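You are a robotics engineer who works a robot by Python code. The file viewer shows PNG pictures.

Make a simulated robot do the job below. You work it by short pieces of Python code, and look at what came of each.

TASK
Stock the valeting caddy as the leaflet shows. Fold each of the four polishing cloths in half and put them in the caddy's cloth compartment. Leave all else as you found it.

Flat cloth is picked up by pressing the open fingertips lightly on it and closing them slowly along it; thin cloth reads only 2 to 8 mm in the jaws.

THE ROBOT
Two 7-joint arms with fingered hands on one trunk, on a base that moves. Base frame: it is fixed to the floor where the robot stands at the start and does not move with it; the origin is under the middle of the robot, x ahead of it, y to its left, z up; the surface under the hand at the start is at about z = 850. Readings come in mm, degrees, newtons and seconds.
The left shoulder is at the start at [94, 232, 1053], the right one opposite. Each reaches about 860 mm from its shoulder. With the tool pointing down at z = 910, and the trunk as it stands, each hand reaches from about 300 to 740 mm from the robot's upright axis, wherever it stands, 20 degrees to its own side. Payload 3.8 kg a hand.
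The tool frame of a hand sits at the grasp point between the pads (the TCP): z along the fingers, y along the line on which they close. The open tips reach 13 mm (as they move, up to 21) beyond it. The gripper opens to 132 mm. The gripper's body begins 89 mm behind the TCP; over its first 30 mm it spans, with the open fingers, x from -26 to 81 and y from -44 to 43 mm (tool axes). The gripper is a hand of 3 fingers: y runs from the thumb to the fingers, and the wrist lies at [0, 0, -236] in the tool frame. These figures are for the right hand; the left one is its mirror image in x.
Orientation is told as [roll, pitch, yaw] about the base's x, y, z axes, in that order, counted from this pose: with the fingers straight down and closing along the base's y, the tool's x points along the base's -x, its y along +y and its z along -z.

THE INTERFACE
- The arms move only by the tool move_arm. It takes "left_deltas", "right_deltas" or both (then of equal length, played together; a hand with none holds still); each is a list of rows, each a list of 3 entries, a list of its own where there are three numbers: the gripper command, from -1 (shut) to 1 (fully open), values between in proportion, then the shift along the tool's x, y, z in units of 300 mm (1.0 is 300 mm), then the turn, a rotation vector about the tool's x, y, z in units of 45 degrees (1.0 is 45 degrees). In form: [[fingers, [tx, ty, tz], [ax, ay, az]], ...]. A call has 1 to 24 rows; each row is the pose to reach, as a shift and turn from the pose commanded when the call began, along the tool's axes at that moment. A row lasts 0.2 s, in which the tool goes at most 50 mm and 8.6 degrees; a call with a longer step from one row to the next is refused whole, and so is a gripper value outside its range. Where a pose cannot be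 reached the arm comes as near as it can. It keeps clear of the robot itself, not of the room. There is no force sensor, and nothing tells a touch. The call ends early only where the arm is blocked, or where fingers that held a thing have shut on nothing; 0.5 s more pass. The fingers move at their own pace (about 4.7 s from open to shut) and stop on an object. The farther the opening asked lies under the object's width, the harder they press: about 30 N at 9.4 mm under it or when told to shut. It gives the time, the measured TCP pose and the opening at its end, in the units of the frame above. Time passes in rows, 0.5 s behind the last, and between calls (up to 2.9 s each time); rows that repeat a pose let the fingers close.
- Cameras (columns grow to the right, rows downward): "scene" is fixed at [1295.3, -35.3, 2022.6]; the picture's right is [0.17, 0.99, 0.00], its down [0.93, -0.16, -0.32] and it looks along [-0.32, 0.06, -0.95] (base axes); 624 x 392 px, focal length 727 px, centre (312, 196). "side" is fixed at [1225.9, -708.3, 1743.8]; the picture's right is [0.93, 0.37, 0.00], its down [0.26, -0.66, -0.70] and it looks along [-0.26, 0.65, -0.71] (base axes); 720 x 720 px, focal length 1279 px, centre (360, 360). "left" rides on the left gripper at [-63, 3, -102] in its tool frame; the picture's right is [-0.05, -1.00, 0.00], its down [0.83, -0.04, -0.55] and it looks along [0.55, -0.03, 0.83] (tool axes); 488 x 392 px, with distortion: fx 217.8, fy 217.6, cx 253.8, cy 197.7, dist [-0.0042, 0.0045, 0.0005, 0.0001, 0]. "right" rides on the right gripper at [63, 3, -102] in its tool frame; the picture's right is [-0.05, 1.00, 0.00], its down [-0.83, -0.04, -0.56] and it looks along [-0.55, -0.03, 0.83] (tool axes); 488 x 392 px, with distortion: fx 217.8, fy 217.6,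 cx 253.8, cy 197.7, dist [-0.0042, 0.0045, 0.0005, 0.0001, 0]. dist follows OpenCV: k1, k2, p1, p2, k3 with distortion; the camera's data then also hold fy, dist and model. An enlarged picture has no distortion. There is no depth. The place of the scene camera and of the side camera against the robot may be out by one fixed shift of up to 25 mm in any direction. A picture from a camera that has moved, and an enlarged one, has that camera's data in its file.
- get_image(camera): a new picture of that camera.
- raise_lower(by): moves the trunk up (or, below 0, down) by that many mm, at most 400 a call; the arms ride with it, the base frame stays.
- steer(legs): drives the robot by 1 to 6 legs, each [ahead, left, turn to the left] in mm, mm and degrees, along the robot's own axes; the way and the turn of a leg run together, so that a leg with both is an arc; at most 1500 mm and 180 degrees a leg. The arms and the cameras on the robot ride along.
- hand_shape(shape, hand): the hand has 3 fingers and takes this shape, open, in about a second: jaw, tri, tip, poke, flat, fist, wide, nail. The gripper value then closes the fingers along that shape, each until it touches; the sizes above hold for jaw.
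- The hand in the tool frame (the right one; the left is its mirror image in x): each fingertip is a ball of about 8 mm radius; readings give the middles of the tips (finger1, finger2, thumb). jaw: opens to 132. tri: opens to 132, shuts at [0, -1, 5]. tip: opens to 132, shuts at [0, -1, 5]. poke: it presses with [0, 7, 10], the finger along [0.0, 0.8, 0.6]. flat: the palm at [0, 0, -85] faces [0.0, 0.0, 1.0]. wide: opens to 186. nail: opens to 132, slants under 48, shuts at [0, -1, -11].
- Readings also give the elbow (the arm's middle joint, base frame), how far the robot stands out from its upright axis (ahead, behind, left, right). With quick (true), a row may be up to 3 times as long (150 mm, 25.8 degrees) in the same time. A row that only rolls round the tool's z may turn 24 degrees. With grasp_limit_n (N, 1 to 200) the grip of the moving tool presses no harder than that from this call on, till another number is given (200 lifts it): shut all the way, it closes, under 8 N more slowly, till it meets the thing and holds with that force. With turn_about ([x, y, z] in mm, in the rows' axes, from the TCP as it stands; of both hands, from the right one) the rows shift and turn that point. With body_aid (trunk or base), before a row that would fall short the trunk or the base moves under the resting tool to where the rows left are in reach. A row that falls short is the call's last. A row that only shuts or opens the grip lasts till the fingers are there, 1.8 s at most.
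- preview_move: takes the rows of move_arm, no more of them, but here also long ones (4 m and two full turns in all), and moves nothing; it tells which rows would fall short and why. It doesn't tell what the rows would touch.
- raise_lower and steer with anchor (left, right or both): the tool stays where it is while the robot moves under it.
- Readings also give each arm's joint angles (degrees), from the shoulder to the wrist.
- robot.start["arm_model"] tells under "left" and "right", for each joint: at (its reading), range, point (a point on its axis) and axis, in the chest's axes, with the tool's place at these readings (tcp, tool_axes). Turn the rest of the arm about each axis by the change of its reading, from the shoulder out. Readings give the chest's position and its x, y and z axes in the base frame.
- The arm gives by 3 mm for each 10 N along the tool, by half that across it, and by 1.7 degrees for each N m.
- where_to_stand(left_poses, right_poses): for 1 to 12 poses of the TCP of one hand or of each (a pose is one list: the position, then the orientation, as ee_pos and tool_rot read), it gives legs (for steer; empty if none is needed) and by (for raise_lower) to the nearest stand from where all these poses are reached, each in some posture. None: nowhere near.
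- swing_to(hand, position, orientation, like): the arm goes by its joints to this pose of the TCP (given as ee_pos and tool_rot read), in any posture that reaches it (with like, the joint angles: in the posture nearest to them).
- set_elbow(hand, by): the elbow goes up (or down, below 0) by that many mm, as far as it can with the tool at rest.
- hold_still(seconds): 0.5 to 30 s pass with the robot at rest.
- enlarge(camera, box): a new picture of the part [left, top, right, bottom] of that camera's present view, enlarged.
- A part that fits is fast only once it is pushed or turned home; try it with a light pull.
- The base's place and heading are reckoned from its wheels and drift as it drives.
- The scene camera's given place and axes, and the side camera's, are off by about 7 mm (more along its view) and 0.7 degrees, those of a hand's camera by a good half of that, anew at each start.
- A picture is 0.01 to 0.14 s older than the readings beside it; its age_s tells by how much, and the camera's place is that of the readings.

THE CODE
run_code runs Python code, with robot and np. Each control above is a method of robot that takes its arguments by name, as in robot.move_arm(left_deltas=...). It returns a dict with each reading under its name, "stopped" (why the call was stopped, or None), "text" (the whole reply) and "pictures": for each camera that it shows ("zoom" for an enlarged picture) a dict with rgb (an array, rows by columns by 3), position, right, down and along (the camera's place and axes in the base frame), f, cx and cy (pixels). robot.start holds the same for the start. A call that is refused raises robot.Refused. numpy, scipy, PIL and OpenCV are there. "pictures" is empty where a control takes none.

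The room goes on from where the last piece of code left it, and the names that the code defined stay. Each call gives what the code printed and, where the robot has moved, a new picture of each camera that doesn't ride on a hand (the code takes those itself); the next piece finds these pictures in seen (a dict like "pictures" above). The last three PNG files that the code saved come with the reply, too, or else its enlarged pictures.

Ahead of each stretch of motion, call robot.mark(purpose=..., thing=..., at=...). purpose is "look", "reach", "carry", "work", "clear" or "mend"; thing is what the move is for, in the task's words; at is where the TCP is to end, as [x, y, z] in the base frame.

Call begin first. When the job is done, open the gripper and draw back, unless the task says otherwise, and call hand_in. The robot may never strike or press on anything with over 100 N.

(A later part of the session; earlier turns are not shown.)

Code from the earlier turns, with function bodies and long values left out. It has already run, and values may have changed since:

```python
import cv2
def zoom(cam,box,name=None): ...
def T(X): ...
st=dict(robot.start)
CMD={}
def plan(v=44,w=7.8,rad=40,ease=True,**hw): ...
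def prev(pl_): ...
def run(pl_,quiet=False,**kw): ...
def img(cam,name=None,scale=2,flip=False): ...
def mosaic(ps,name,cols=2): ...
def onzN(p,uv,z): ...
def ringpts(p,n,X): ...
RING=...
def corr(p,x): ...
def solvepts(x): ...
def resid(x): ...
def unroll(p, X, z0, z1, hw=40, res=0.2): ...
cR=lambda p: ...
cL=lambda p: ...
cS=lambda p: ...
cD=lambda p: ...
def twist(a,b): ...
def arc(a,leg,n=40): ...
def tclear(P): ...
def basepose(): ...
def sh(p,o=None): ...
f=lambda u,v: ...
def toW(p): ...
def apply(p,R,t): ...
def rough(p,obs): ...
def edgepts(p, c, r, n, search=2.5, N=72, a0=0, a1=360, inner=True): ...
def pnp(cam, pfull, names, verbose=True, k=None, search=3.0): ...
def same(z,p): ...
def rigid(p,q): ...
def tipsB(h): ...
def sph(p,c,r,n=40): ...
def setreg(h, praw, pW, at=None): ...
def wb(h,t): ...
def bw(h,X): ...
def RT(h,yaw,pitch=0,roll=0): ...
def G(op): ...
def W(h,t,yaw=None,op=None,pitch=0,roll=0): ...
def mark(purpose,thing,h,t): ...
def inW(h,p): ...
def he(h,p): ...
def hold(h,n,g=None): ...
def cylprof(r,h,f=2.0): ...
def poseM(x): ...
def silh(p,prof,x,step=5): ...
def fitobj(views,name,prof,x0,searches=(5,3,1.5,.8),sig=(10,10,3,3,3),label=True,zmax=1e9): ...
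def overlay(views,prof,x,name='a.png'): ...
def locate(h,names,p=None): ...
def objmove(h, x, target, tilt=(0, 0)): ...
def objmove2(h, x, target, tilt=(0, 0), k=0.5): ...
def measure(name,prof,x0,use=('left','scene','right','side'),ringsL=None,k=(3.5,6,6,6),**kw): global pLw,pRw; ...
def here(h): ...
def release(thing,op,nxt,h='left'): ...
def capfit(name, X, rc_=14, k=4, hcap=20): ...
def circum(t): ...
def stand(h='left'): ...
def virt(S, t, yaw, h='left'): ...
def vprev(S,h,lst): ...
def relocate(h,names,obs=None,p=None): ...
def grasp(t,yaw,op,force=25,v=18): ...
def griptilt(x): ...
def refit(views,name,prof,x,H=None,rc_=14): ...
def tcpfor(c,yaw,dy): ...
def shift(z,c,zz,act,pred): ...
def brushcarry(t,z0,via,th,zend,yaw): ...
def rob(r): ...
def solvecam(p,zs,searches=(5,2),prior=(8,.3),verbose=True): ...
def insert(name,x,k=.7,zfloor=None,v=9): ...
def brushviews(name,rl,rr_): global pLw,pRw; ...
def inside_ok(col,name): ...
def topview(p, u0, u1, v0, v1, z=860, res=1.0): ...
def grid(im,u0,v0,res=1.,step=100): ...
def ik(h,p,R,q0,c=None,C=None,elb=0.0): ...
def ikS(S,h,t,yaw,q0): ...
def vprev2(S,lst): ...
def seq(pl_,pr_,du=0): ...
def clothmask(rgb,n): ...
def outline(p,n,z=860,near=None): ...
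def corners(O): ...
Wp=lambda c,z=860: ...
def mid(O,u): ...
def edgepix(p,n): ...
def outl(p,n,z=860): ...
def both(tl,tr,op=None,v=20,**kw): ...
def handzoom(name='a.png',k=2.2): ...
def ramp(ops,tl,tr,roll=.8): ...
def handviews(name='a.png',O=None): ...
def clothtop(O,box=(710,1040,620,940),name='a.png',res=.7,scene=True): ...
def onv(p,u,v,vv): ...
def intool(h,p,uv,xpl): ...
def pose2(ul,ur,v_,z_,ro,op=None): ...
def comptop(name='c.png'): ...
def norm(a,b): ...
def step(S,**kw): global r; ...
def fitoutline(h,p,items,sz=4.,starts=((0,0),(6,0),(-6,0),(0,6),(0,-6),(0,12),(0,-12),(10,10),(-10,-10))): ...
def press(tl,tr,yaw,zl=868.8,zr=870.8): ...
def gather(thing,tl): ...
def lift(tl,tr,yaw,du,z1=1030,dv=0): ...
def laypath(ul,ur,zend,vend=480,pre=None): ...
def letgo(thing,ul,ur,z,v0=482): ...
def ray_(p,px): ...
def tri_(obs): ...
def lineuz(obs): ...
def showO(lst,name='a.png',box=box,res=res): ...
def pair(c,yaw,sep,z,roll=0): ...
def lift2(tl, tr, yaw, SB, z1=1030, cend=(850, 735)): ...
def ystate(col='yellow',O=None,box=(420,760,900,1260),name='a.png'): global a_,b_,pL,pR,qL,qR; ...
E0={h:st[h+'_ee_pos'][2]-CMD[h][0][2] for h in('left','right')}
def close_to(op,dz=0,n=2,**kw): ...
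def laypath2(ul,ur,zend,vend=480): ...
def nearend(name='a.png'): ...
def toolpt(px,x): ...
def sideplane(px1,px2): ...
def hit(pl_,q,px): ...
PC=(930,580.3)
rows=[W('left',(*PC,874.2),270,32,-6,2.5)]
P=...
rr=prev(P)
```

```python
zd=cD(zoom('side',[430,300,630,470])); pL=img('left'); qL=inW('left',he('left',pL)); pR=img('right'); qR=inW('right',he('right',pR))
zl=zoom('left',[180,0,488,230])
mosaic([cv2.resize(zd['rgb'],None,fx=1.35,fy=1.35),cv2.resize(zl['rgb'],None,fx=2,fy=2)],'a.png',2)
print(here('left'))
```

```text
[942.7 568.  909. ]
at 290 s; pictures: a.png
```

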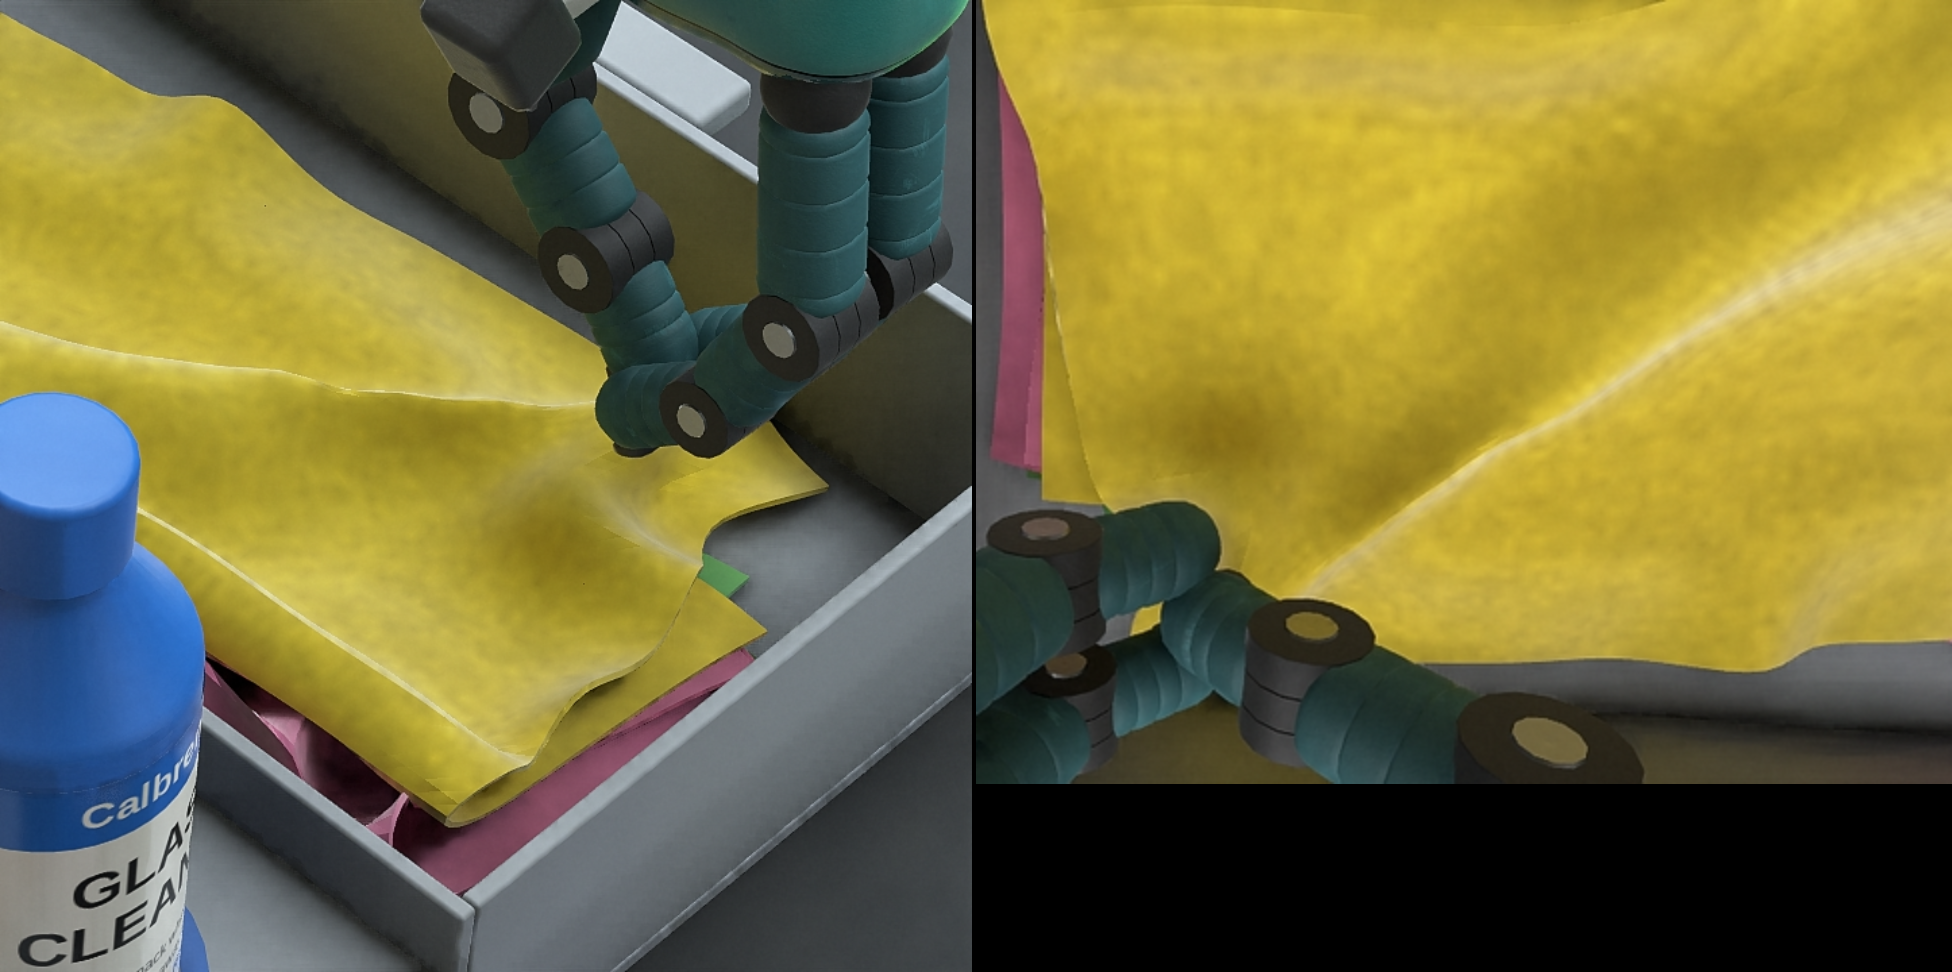

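```python
ql=inW('left',he('left',zl))
def curvehit(side_pts,q,pxs,k=1.35):
    # nearest crossing of each hand-camera ray with the side camera's ray sheet
    out=[]
    for px in pxs:
        o2,d2=ray_(q,px); best=None
        for a,b in zip(side_pts[:-1],side_pts[1:]):
            for s in np.linspace(0,1,40):
                o1,d1=ray_(zd,(np.array(a)*(1-s)+np.array(b)*s)/k); n_=np.cross(d1,d2); dist=abs((o2-o1)@n_)/np.linalg.norm(n_)
                t=np.linalg.lstsq(np.c_[d1,-d2],o2-o1,rcond=None)[0]
                if best is None or dist<best[0]: best=(dist,o2+t[1]*d2)
        out.append((T(best[1]).round(1).tolist(),round(best[0],1)))
    return out
print(curvehit([(640,405),(595,403),(350,391),(270,371),(100,350),(0,322)],ql,[((x-976)/2,y/2) for x,y in[(1315,585),(1400,520),(1500,447),(1750,295),(1950,205)]]))
for n_,px,z_ in[('top corner',(828,488),864),('edge',(720,522),872),('edge2',(702,565),869),('green corner',(750,578),864),('bottom corner',(766,630),867),('free edge',(600,345),864)]: print(n_,T(onzN(zd,np.array([px])/1.35,z_)[0]).round(1))
print([T(onzN(ql,np.array([((x-976)/2,y/2)]),z_)[0]).round(1) for x,y,z_ in[(1430,663,864),(1165,605,872),(1135,632,866),(1103,500,869)]])
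```

```text
[([917.5, 575.2, 874.5], np.float64(0.4)), ([902.1, 558.7, 876.4], np.float64(0.6)), ([886.4, 542.3, 878.6], np.float64(0.0)), ([854.5, 514.3, 884.9], np.float64(0.2)), ([833.3, 501.0, 889.5], np.float64(1.9))]
top corner [961.8 602.6 864. ]
edge [957.2 573.9 872. ]
edge2 [960.5 565.1 869. ]
green corner [966.5 573.1 864. ]
bottom corner [978.6 562.5 867. ]
free edge [905.6 600.4 864. ]
[array([884.4, 599.2, 864. ]), array([950.6, 583.4, 872. ]), array([958.3, 594.2, 866. ]), array([964.8, 560.5, 869. ])]
at 290 s; pictures: none, as the robot has not moved
```

```python
PC=(920.5,578.8)
rows=[W('left',(932,572,908),270,36,-7,3),W('left',(922,576,902),270,36,-9,3),W('left',(PC[0],578,892),270,36,-10,3),W('left',(*PC,884),270,36,-10,3),W('left',(*PC,878),270,36,-10,3),W('left',(*PC,874.5),270,36,-10,3)]
r=run({'left':rows}); print('give',round(st['left_ee_pos'][2]-CMD['left'][0][2]-E0['left'],1),st['left_fingertips'])
nearend()
```

```text
left err [-0.2  0.6  1.1] [ 0.   0.1 -0.1]
t 291.1 stopped None base [1501.9, 343.4, -154.2] chest [1459.2, 322.4, 1036.0] trunk [-336.0, 145.0]
  left [1044.4, 140.3, 876.5] [2.9, -10.0, -111.0] open 36.3 q [138.0, 35.3, -92.0, 89.2, -76.1, 87.4, 34.1] elb [1241.9, -39.9, 1153.0]
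  right [845.7, 111.6, 887.2] [11.8, -0.1, 158.9] open 4.7 q [124.2, 40.9, -78.0, 53.8, 97.6, -82.8, -2.6] elb [1009.0, 416.0, 1090.9]
give 1.2 [[-11.9, 26.0, 5.5], [12.4, 26.5, 5.4], [0.2, -27.2, 4.0]]
at 291 s; pictures: scene, side, a.png
```

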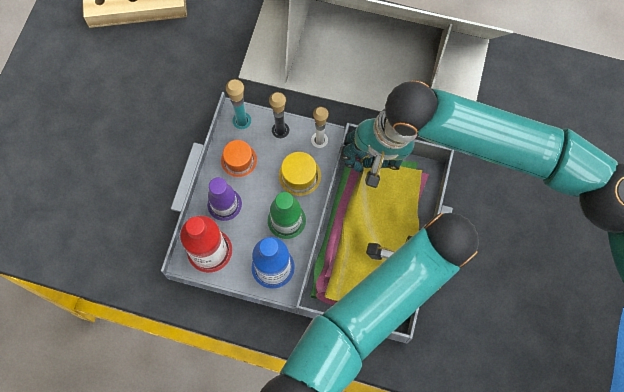

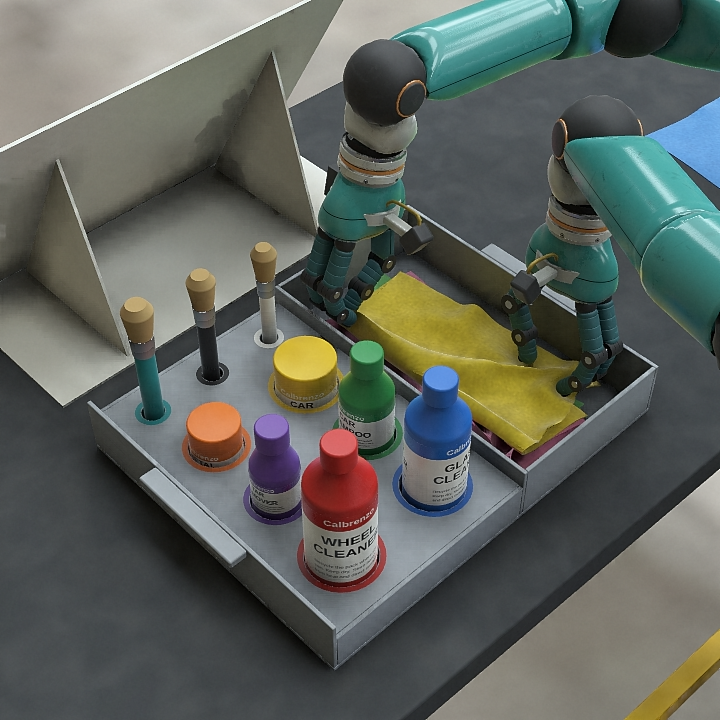

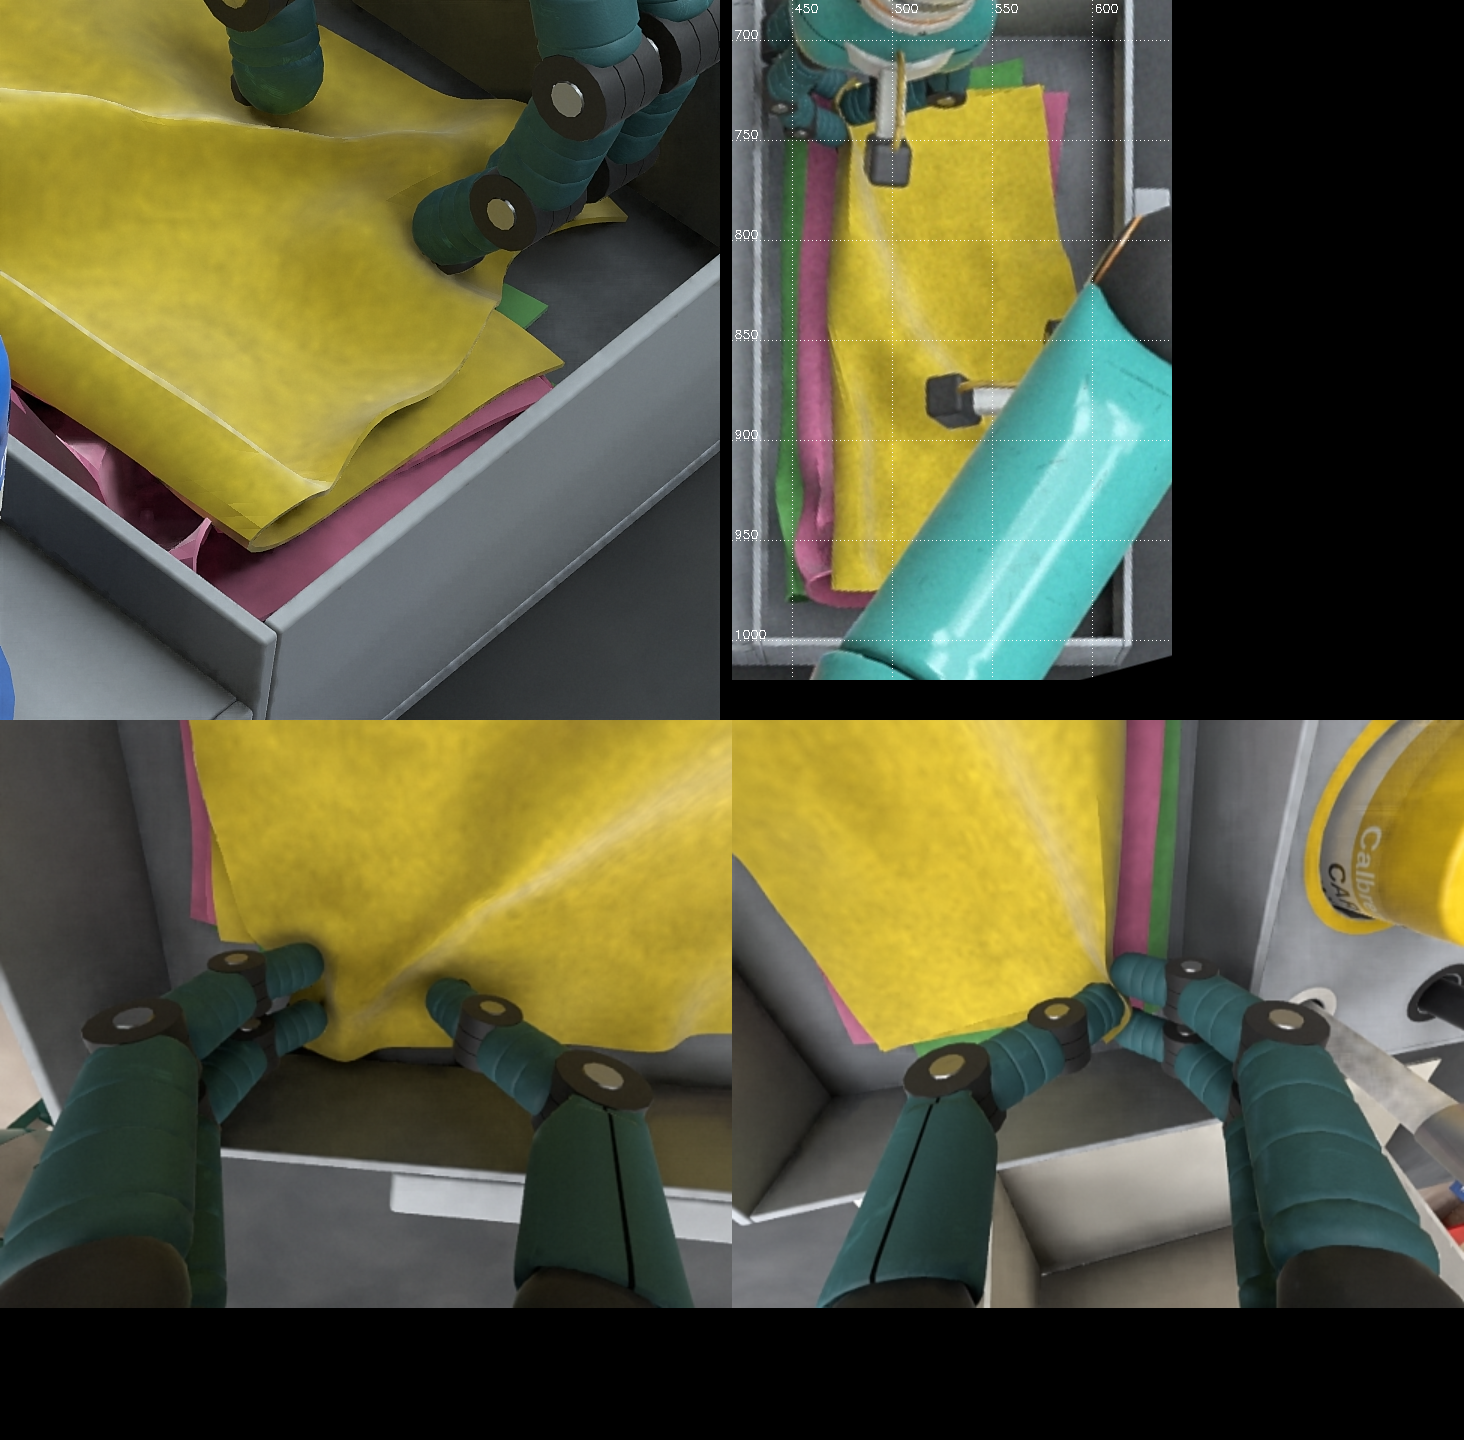

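```python
rows=[W('left',(*PC,873.6),270,36,-10,3)]
for op,dz in[(32,0),(28,0),(24,0),(20,.2),(16,.5),(12,.8),(0,1.2),(0,1.2)]:
    rows.append(W('left',(PC[0]-min(12,(36-op)*.42),PC[1],873.6-dz),270,op,-10,3))
r=run({'left':rows},grasp_limit_n=20); print(st['left_fingertips'])
nearend('b.png')
r=run({'left':[W('left',(908.5,578,881),270,0,-10,3),W('left',(909,576,890),270,0,-9,2.5),W('left',(910,572,900),270,0,-7,2)]}); print(st['left_fingertips'])
nearend()
```

```text
left err [0.3 0.7 1. ] [ 0.  -0.  -0.2]
t 293.4 stopped None base [1501.9, 343.4, -154.2] chest [1459.3, 322.4, 1036.0] trunk [-336.0, 145.0]
  left [1033.7, 144.7, 874.3] [3.0, -10.0, -111.1] open 7.1 q [137.6, 33.3, -92.0, 85.9, -76.3, 87.6, 32.7] elb [1236.9, -30.9, 1148.9]
  right [845.8, 111.6, 887.2] [11.8, -0.1, 158.9] open 4.7 q [124.2, 40.9, -78.0, 53.8, 97.6, -82.8, -2.6] elb [1009.0, 416.0, 1090.9]
[[-12.5, 6.7, 3.5], [11.7, 7.7, 3.1], [0.3, -4.0, 1.6]]
left err [ 0.  -0.4  0.4] [-0.1 -0.2 -0. ]
t 294.4 stopped None base [1501.9, 343.4, -154.2] chest [1459.1, 322.2, 1035.9] trunk [-336.0, 145.0]
  left [1032.4, 136.7, 901.3] [2.2, -7.0, -111.0] open 5.9 q [138.4, 36.3, -89.5, 85.0, -73.7, 89.0, 29.6] elb [1245.9, -43.1, 1158.2]
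  right [845.7, 111.4, 887.1] [11.8, -0.1, 158.9] open 4.7 q [124.2, 40.9, -78.0, 53.8, 97.6, -82.8, -2.6] elb [1009.0, 416.0, 1090.9]
[[-12.5, 6.7, 3.1], [11.8, 6.1, 3.9], [0.3, -4.0, 1.6]]
at 294 s; pictures: scene, side, b.png, a.png
```

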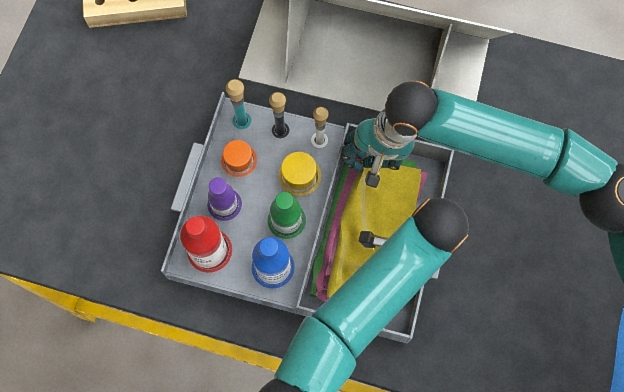

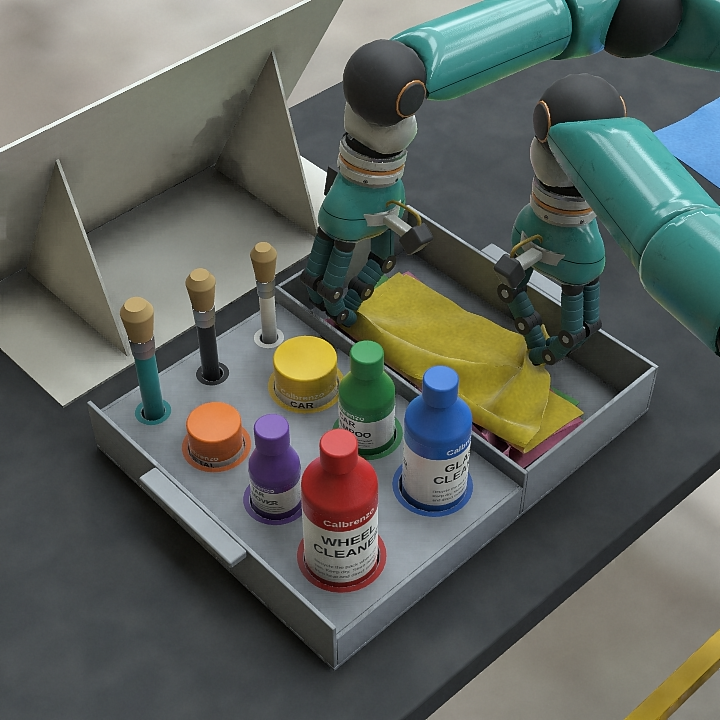

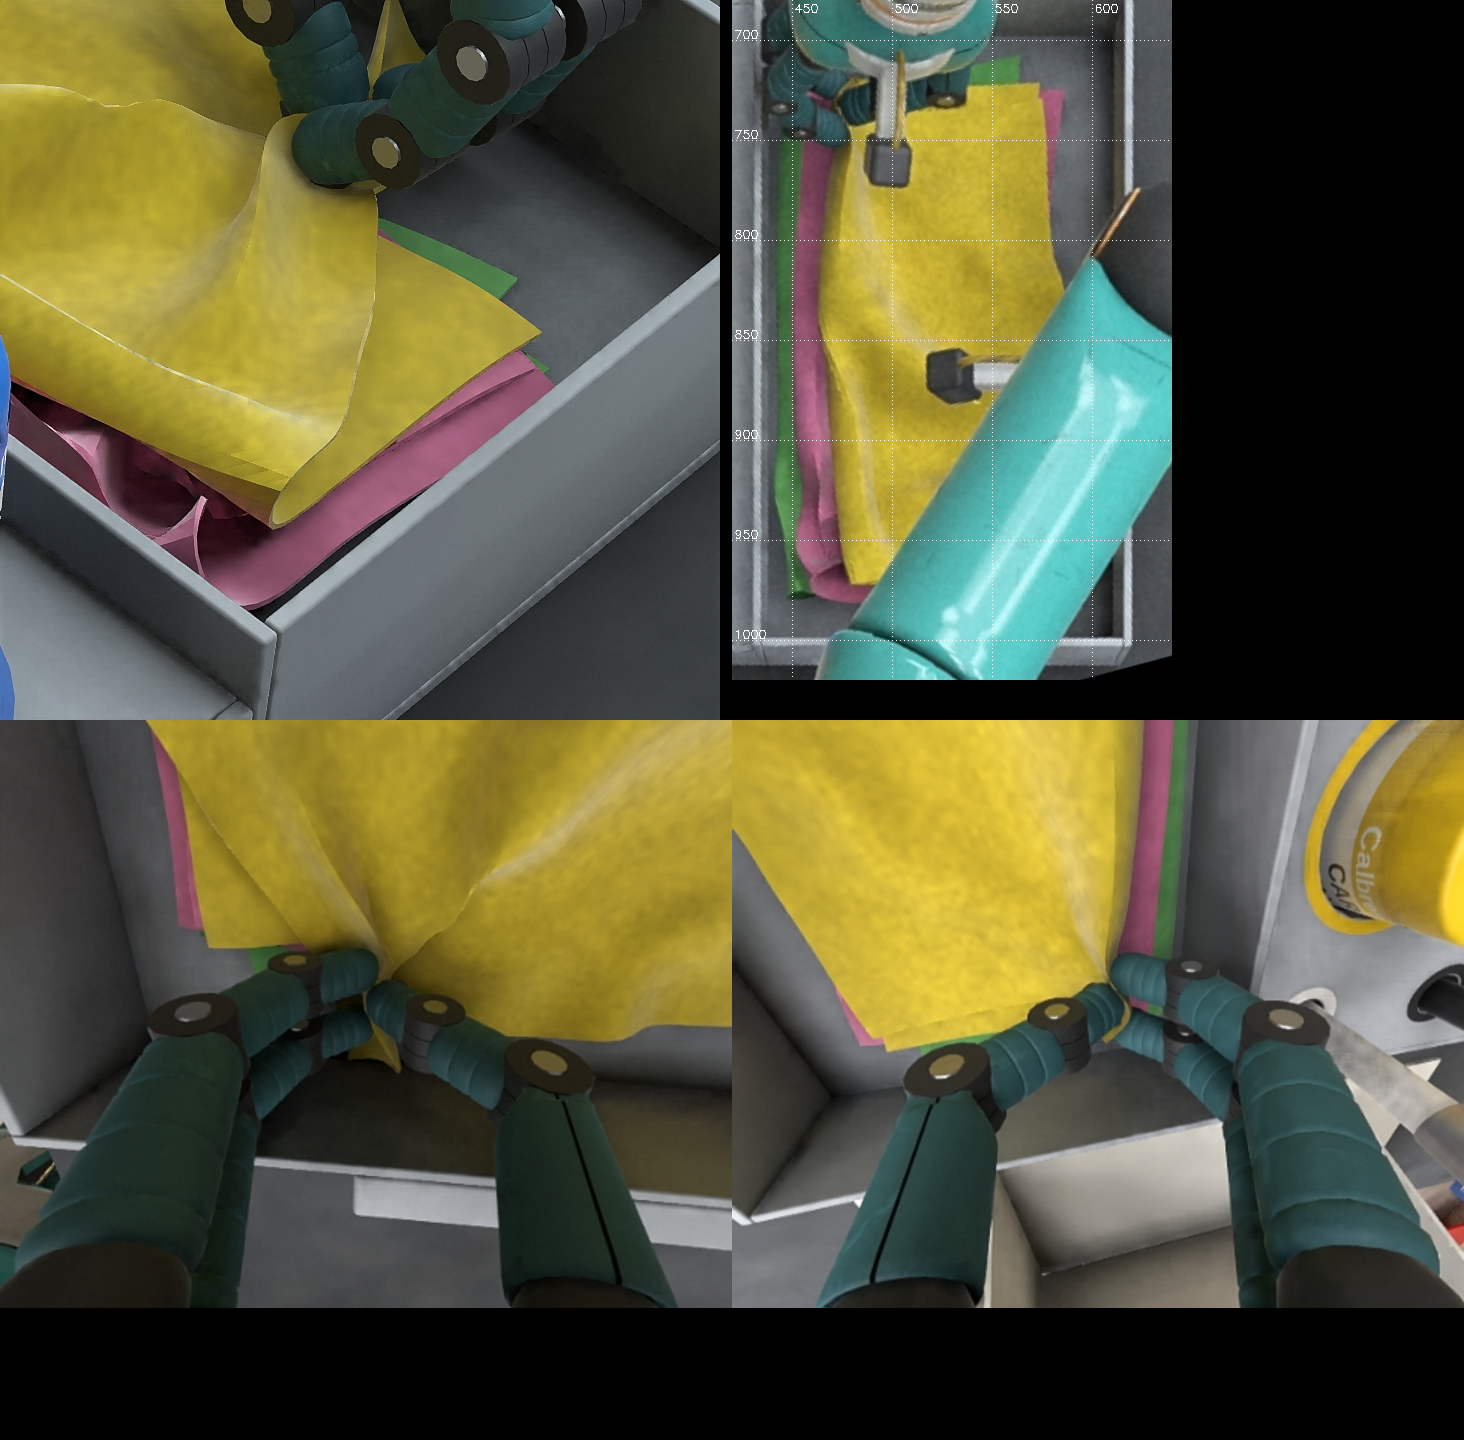

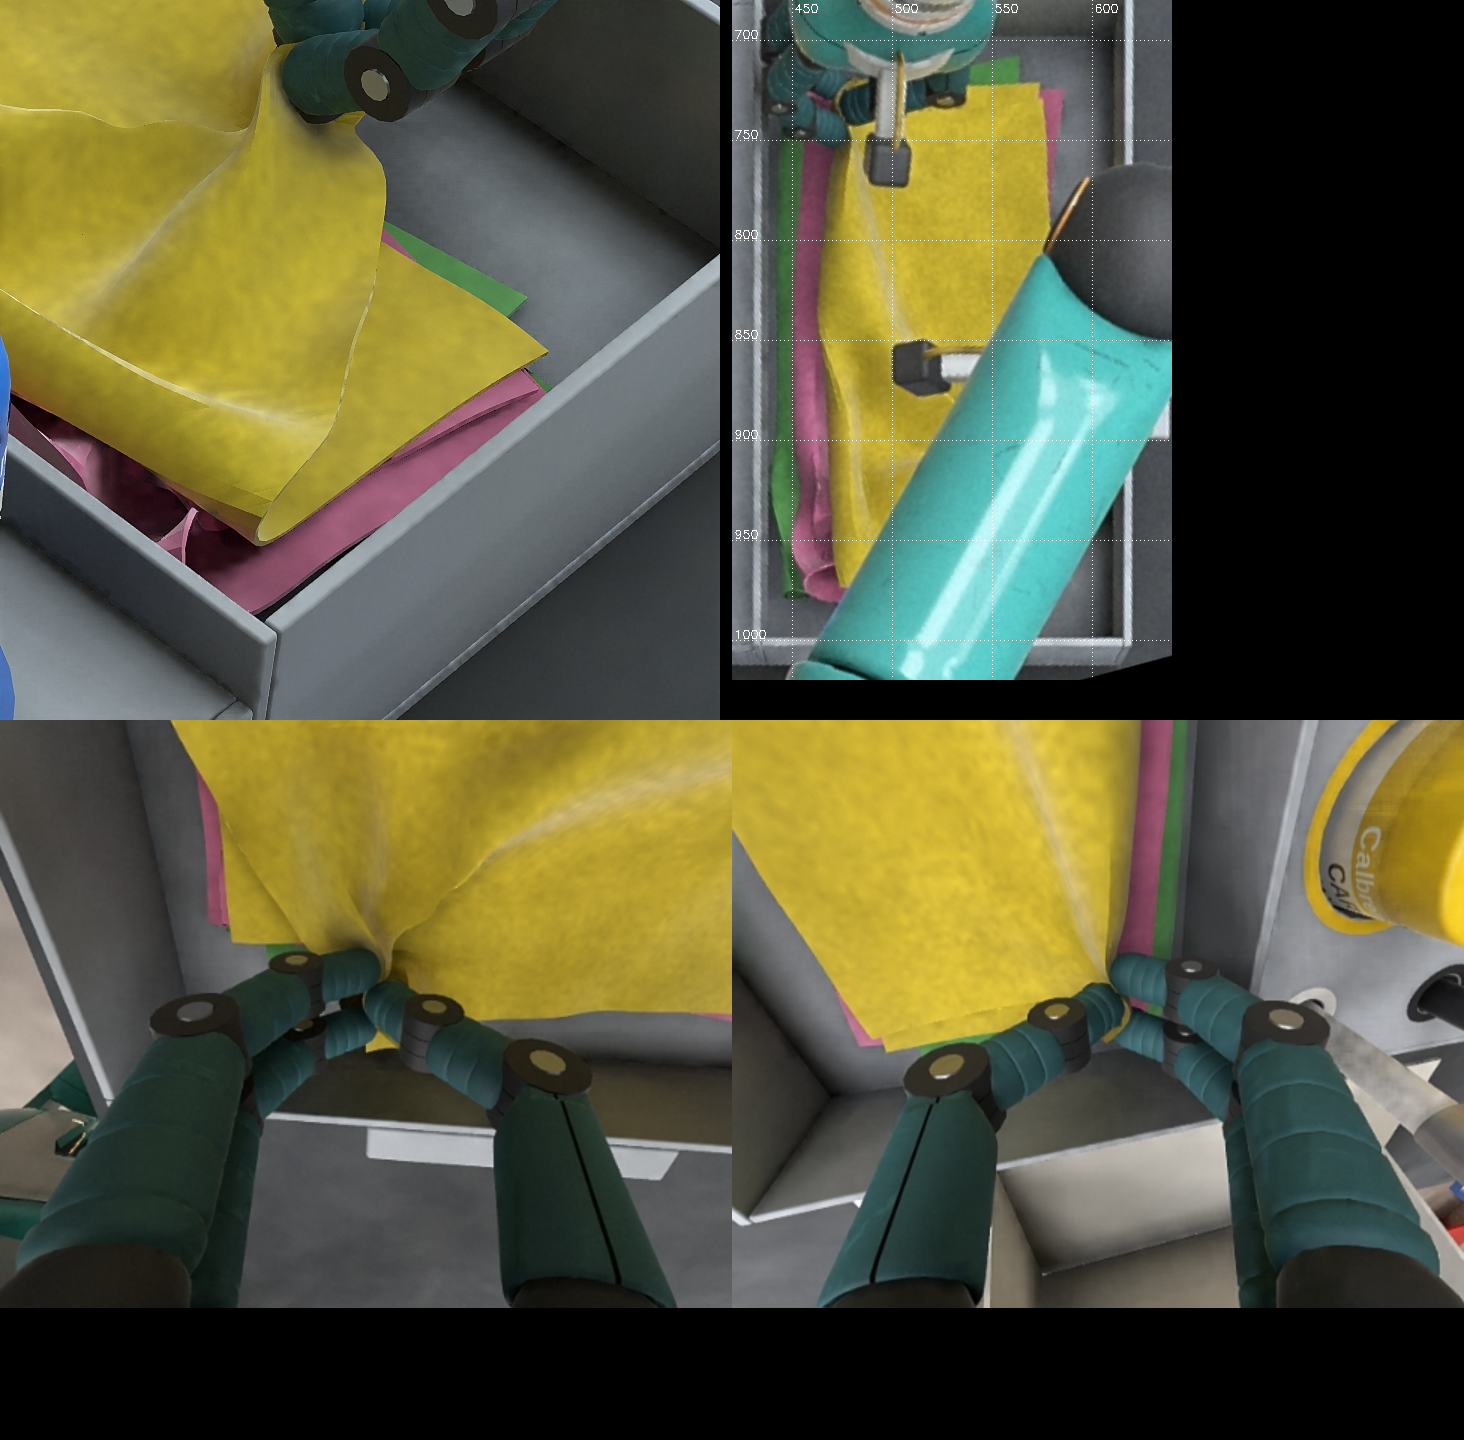

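```python
print({n:np.round(RING[n],0) for n in('blue','green')})
P=plan(left=[W('left',(906,550,940),270,0,-9,1),W('left',(900,510,975),270,0,-11,0),W('left',(897,470,992),270,0,-13,0),W('left',(898,446,988),270,0,-14,0),W('left',(905,441,967),270,0,-14,0)],v=18,rad=12)
print(max(np.linalg.norm(a[0]-CMD['right'][0]+[0,0,-10]) for a in P['left'])); rr=prev(P)
def midview():
    zd=cD(zoom('side',[400,250,660,490])); zs=cS(zoom('scene',[290,110,470,345]))
    mosaic([zd['rgb'],grid(topview(zs,680,1020,420,640,z=872,res=.5),680,420,.5,50),cv2.resize(img('left')['rgb'],None,fx=1.5,fy=1.5),cv2.resize(img('right')['rgb'],None,fx=1.5,fy=1.5)],'a.png',2)
if 'every row' in rr['text']:
    r=run(P); print(st['left_fingertips']); midview()
```

```text
{'blue': array([955, 380,  34]), 'green': array([875, 380,  31])}
186.2978753337073
12 rows; every row is in reach
left fingertips at the last pose, as now bent (base frame): [[982.0, 3.0, 967.0], [990.0, 25.0, 962.0], [976.0, 18.0, 967.0]]
left err [ 0.1  0.6 -0.5] [ 0.2  0.1 -0. ]
t 297.4 stopped None base [1501.9, 343.4, -154.2] chest [1458.9, 322.4, 1035.6] trunk [-336.0, 145.0]
  left [981.0, 17.1, 967.4] [-0.2, -13.9, -110.9] open 5.6 q [141.7, 42.2, -91.9, 71.4, -78.2, 93.5, 10.5] elb [1267.9, -65.1, 1178.9]
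  right [845.5, 111.7, 887.1] [11.8, -0.1, 158.9] open 4.7 q [124.2, 40.9, -78.0, 53.8, 97.6, -82.8, -2.6] elb [1009.0, 416.0, 1090.9]
[[-12.5, 6.7, 3.1], [11.8, 6.1, 3.9], [0.3, -4.0, 1.6]]
at 297 s; pictures: scene, side, a.png
```

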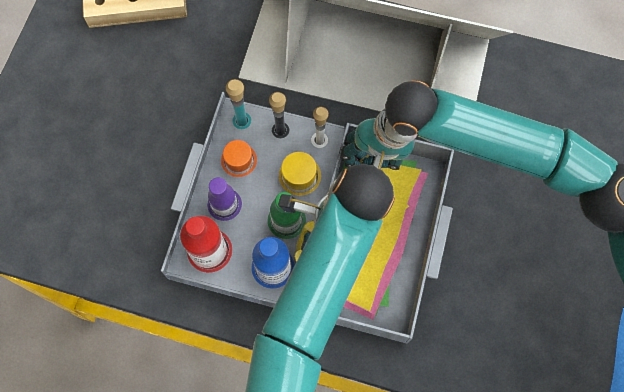

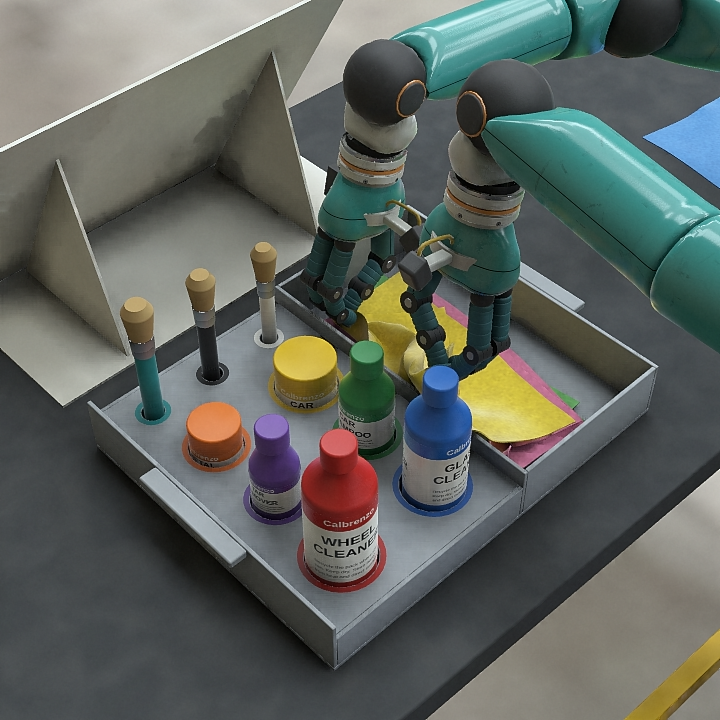

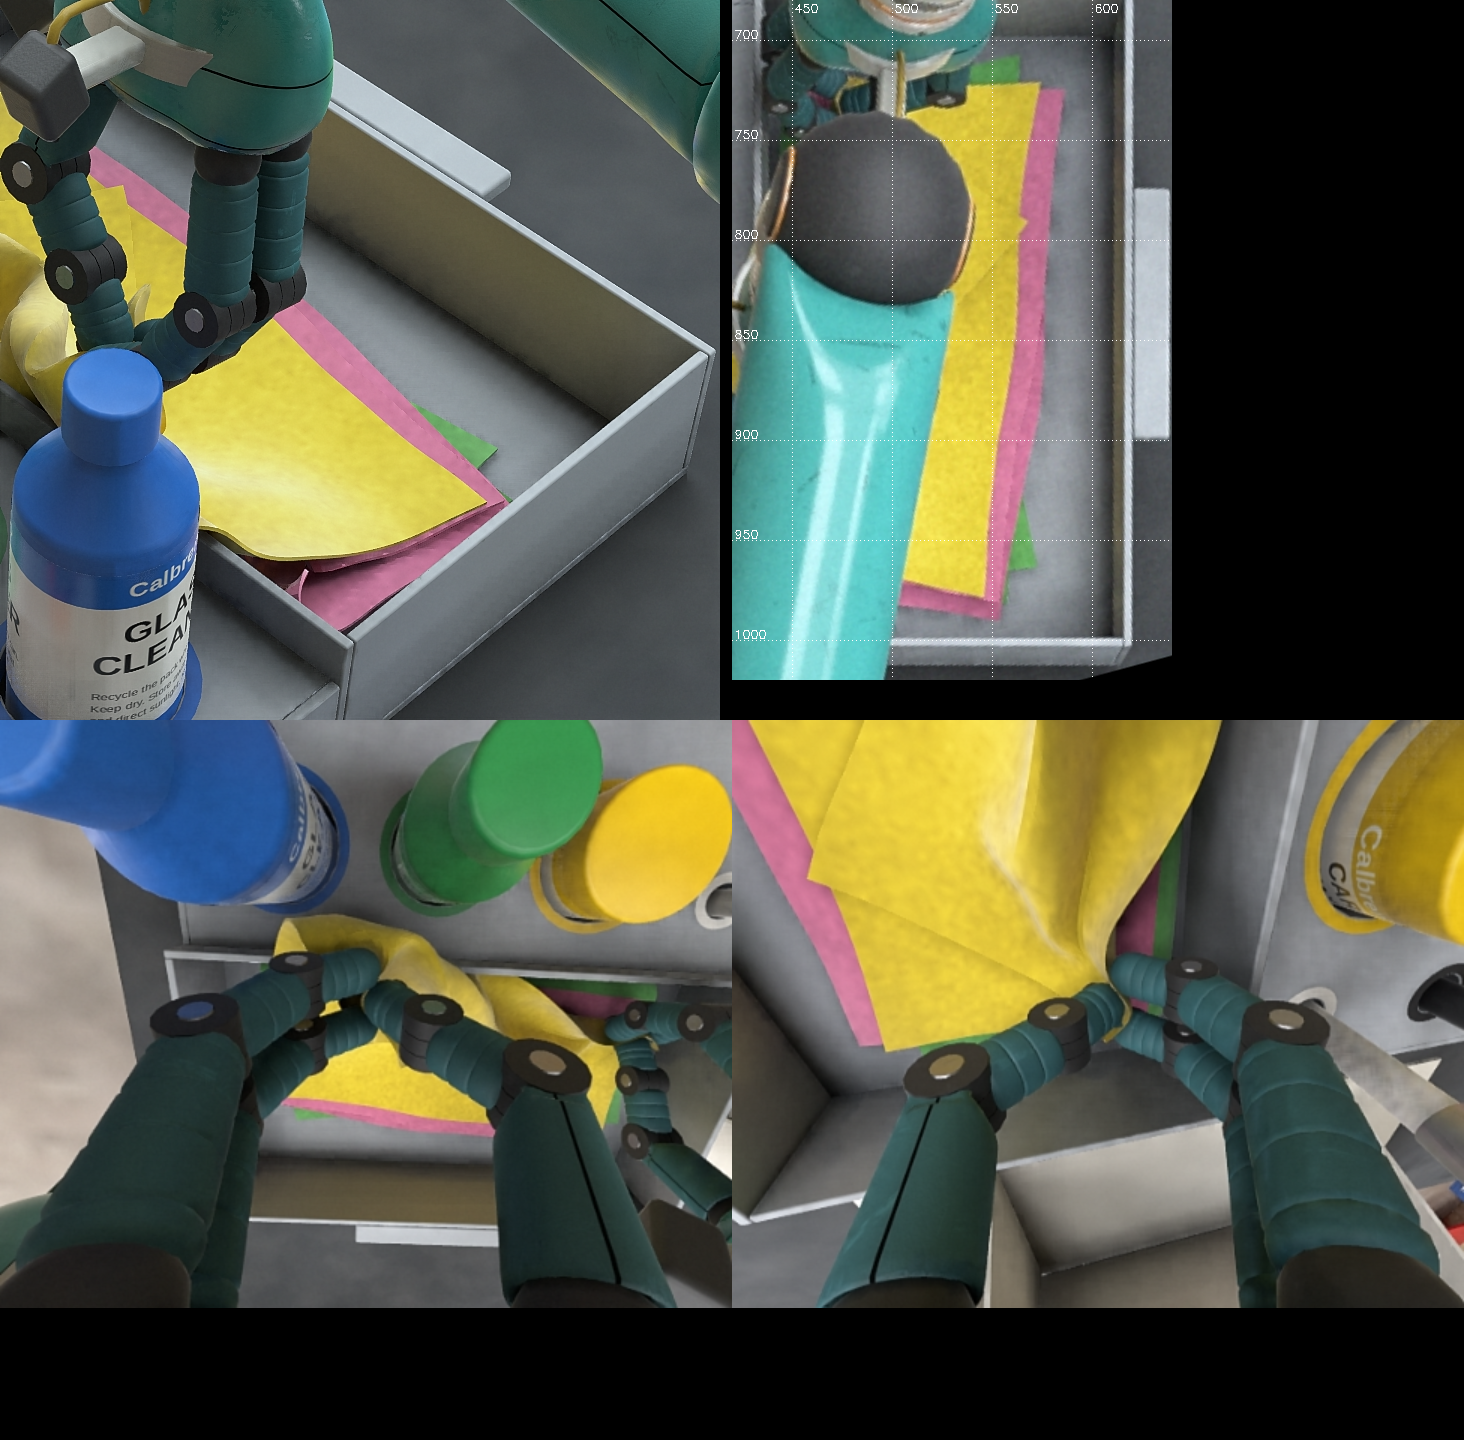

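```python
P=plan(left=[W('left',(912,465,966),268,0,-11,0),W('left',(920,497,952),266,0,-8,0),W('left',(926,522,932),263,0,-5,0),W('left',(927,532,912),262,0,-3,0)],v=15,rad=12)
print(max(np.linalg.norm(a[0]-CMD['right'][0]+[0,0,-10]) for a in P['left'])); rr=prev(P)
if 'every row' in rr['text']:
    r=run(P); print(st['left_fingertips']); midview()
```

```text
189.9497635575837
9 rows; every row is in reach
left fingertips at the last pose, as now bent (base frame): [[1033.0, 80.0, 910.0], [1045.0, 101.0, 909.0], [1030.0, 96.0, 912.0]]
left err [0.2 0.3 0.1] [ 0.   0.1 -0.2]
t 299.5 stopped None base [1501.9, 343.4, -154.2] chest [1459.0, 322.3, 1035.6] trunk [-336.0, 145.0]
  left [1034.2, 94.0, 913.0] [-0.1, -3.0, -119.1] open 5.6 q [136.2, 44.8, -87.3, 87.7, -73.0, 87.7, 16.1] elb [1270.8, -85.9, 1155.0]
  right [845.6, 111.5, 887.1] [11.8, -0.1, 158.9] open 4.7 q [124.2, 40.9, -78.0, 53.8, 97.6, -82.8, -2.6] elb [1009.0, 416.0, 1090.9]
[[-12.5, 6.7, 3.1], [11.8, 6.1, 3.9], [0.3, -4.0, 1.6]]
at 300 s; pictures: scene, side, a.png
```

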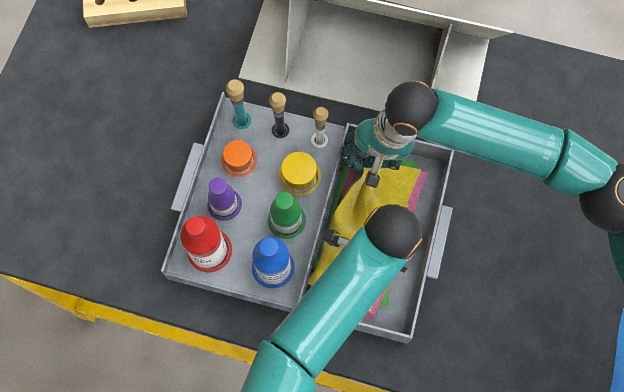

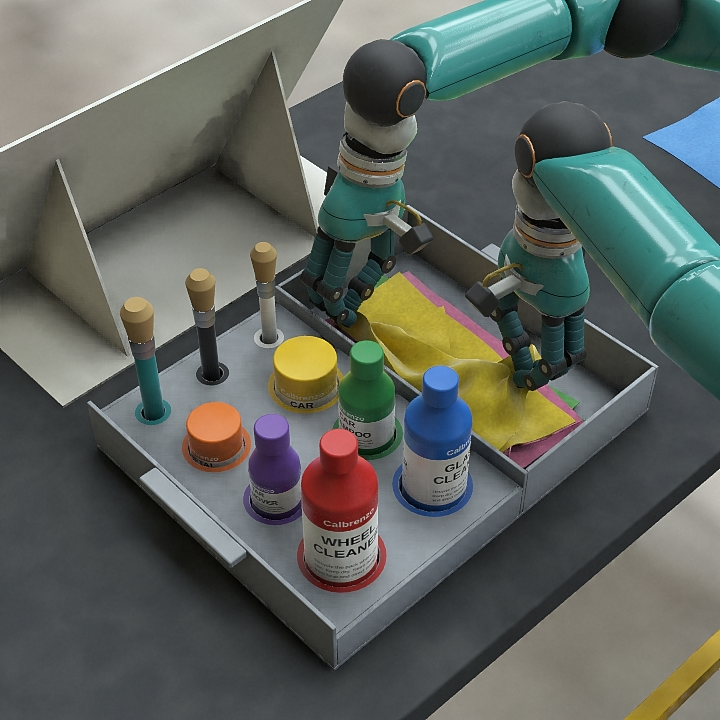

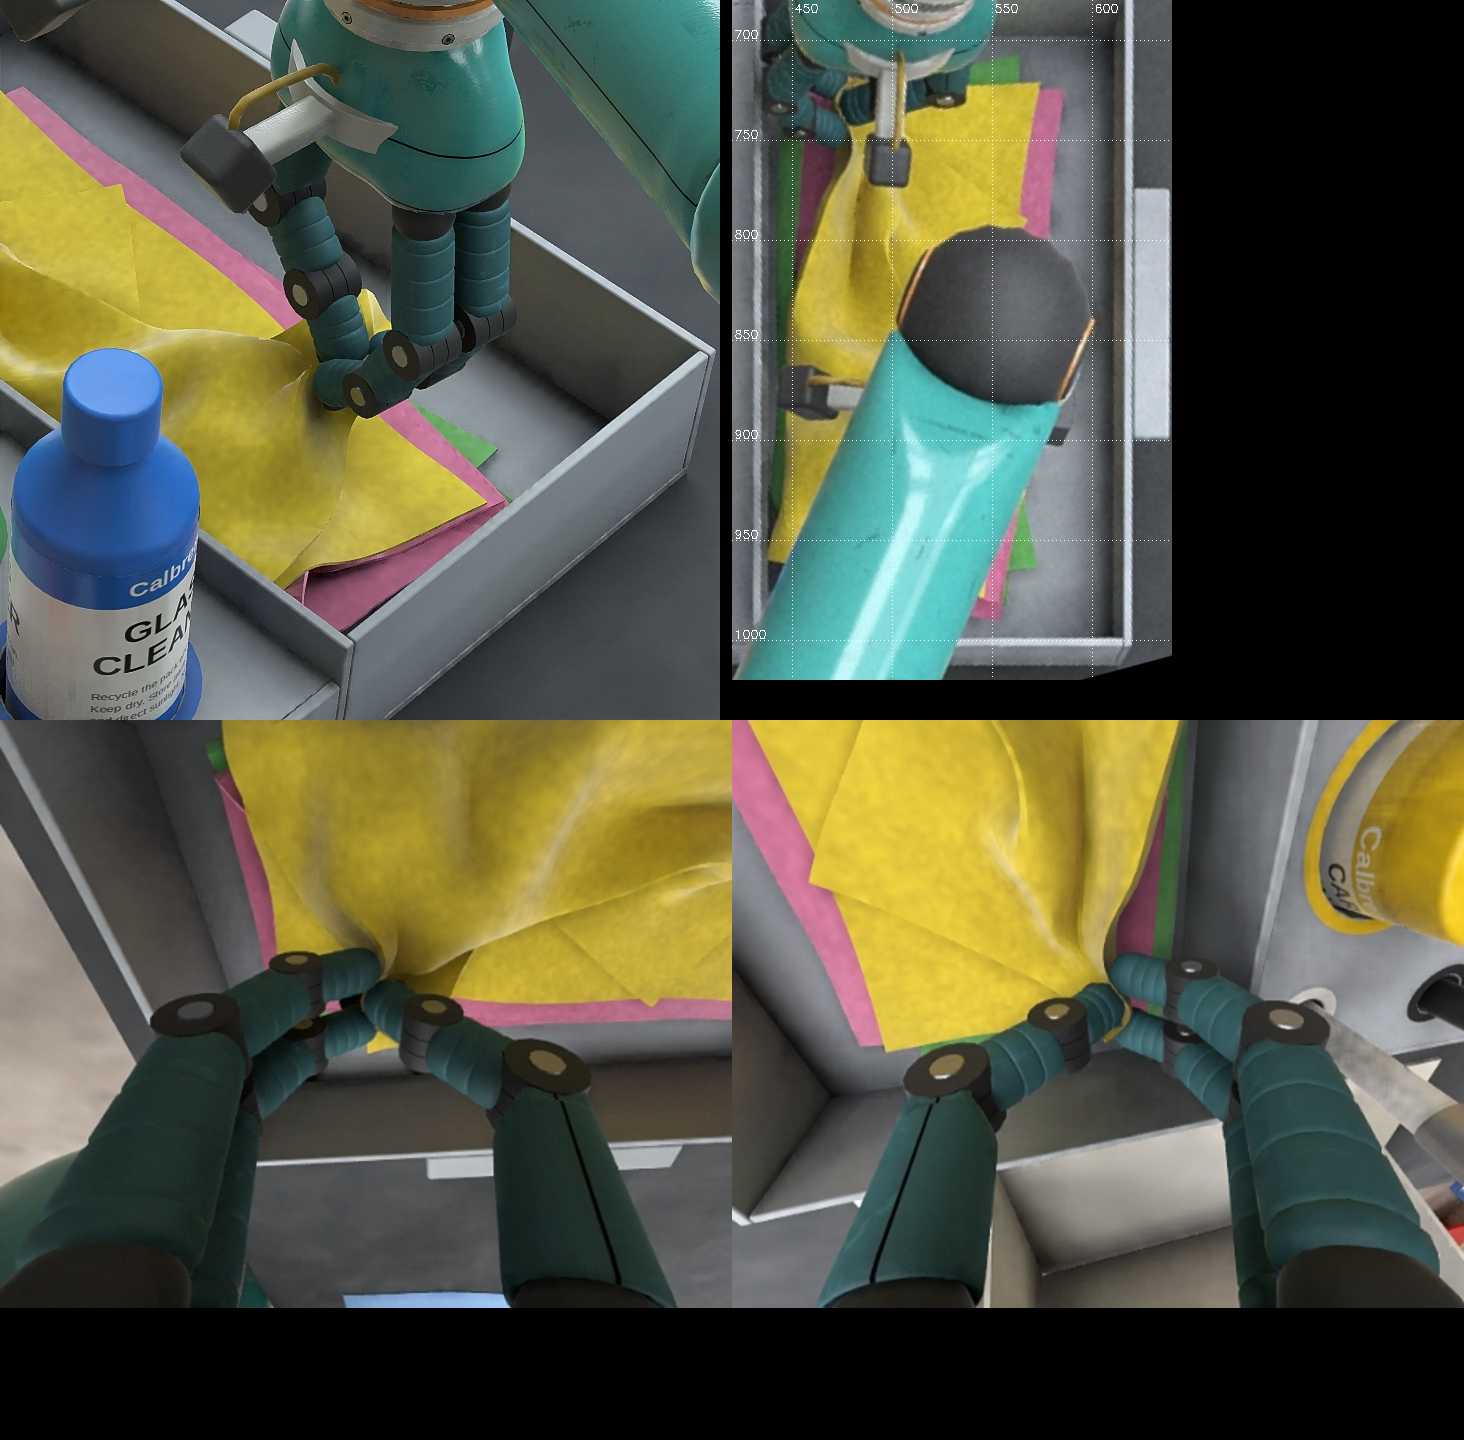

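```python
mark('mend','shake out the far half of the yellow polishing cloth','right',(744,478,896))
P=plan(left=[W('left',(925,522,930),263,0,-4,0),W('left',(922,506,948),265,0,-6,0)],right=[W('right',(746,503,938),180,0,0,8),W('right',(749,538,978),180,0,0,3),W('right',(752,570,1002),180,0,0,0)],v=18,rad=20)
print([round(np.linalg.norm(a[0]-b[0]+[0,0,-10])) for a,b in zip(P['left'],P['right'])]); rr=prev(P)
def allview():
    zd=cD(zoom('side',[300,200,660,490])); zs=cS(zoom('scene',[290,110,470,345]))
    mosaic([zd['rgb'],grid(topview(zs,680,1020,420,640,z=872,res=.5),680,420,.5,50),cv2.resize(img('left')['rgb'],None,fx=1.5,fy=1.5),cv2.resize(img('right')['rgb'],None,fx=1.5,fy=1.5)],'a.png',2)
if 'every row' in rr['text']:
    r=run(P); print(st['left_fingertips'],st['right_fingertips']); allview()
```

```text
Traceback (most recent call last):
  File "code162", line 2, in <module>
    P=plan(left=[W('left',(925,522,930),263,0,-4,0),W('left',(922,506,948),265,0,-6,0)],right=[W('right',(746,503,938),180,0,0,8),W('right',(749,538,978),180,0,0,3),W('right',(752,570,1002),180,0,0,0)],v=18,rad=20)
  File "code6", line 64, in plan
    hs=list(hw); o=timed([dense(h,hw[h],rad) for h in hs],v,w,ease); return dict(zip(hs,o))
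                   ~~~~~^^^^^^^^^^^^^^^^^^^^^^^^^^^^^^^^^^^^^^^^^^^
  File "code6", line 51, in timed
    cost=np.maximum(cost,c)
ValueError: operands could not be broadcast together with shapes (80,) (120,)
at 300 s; pictures: none, as the robot has not moved
```

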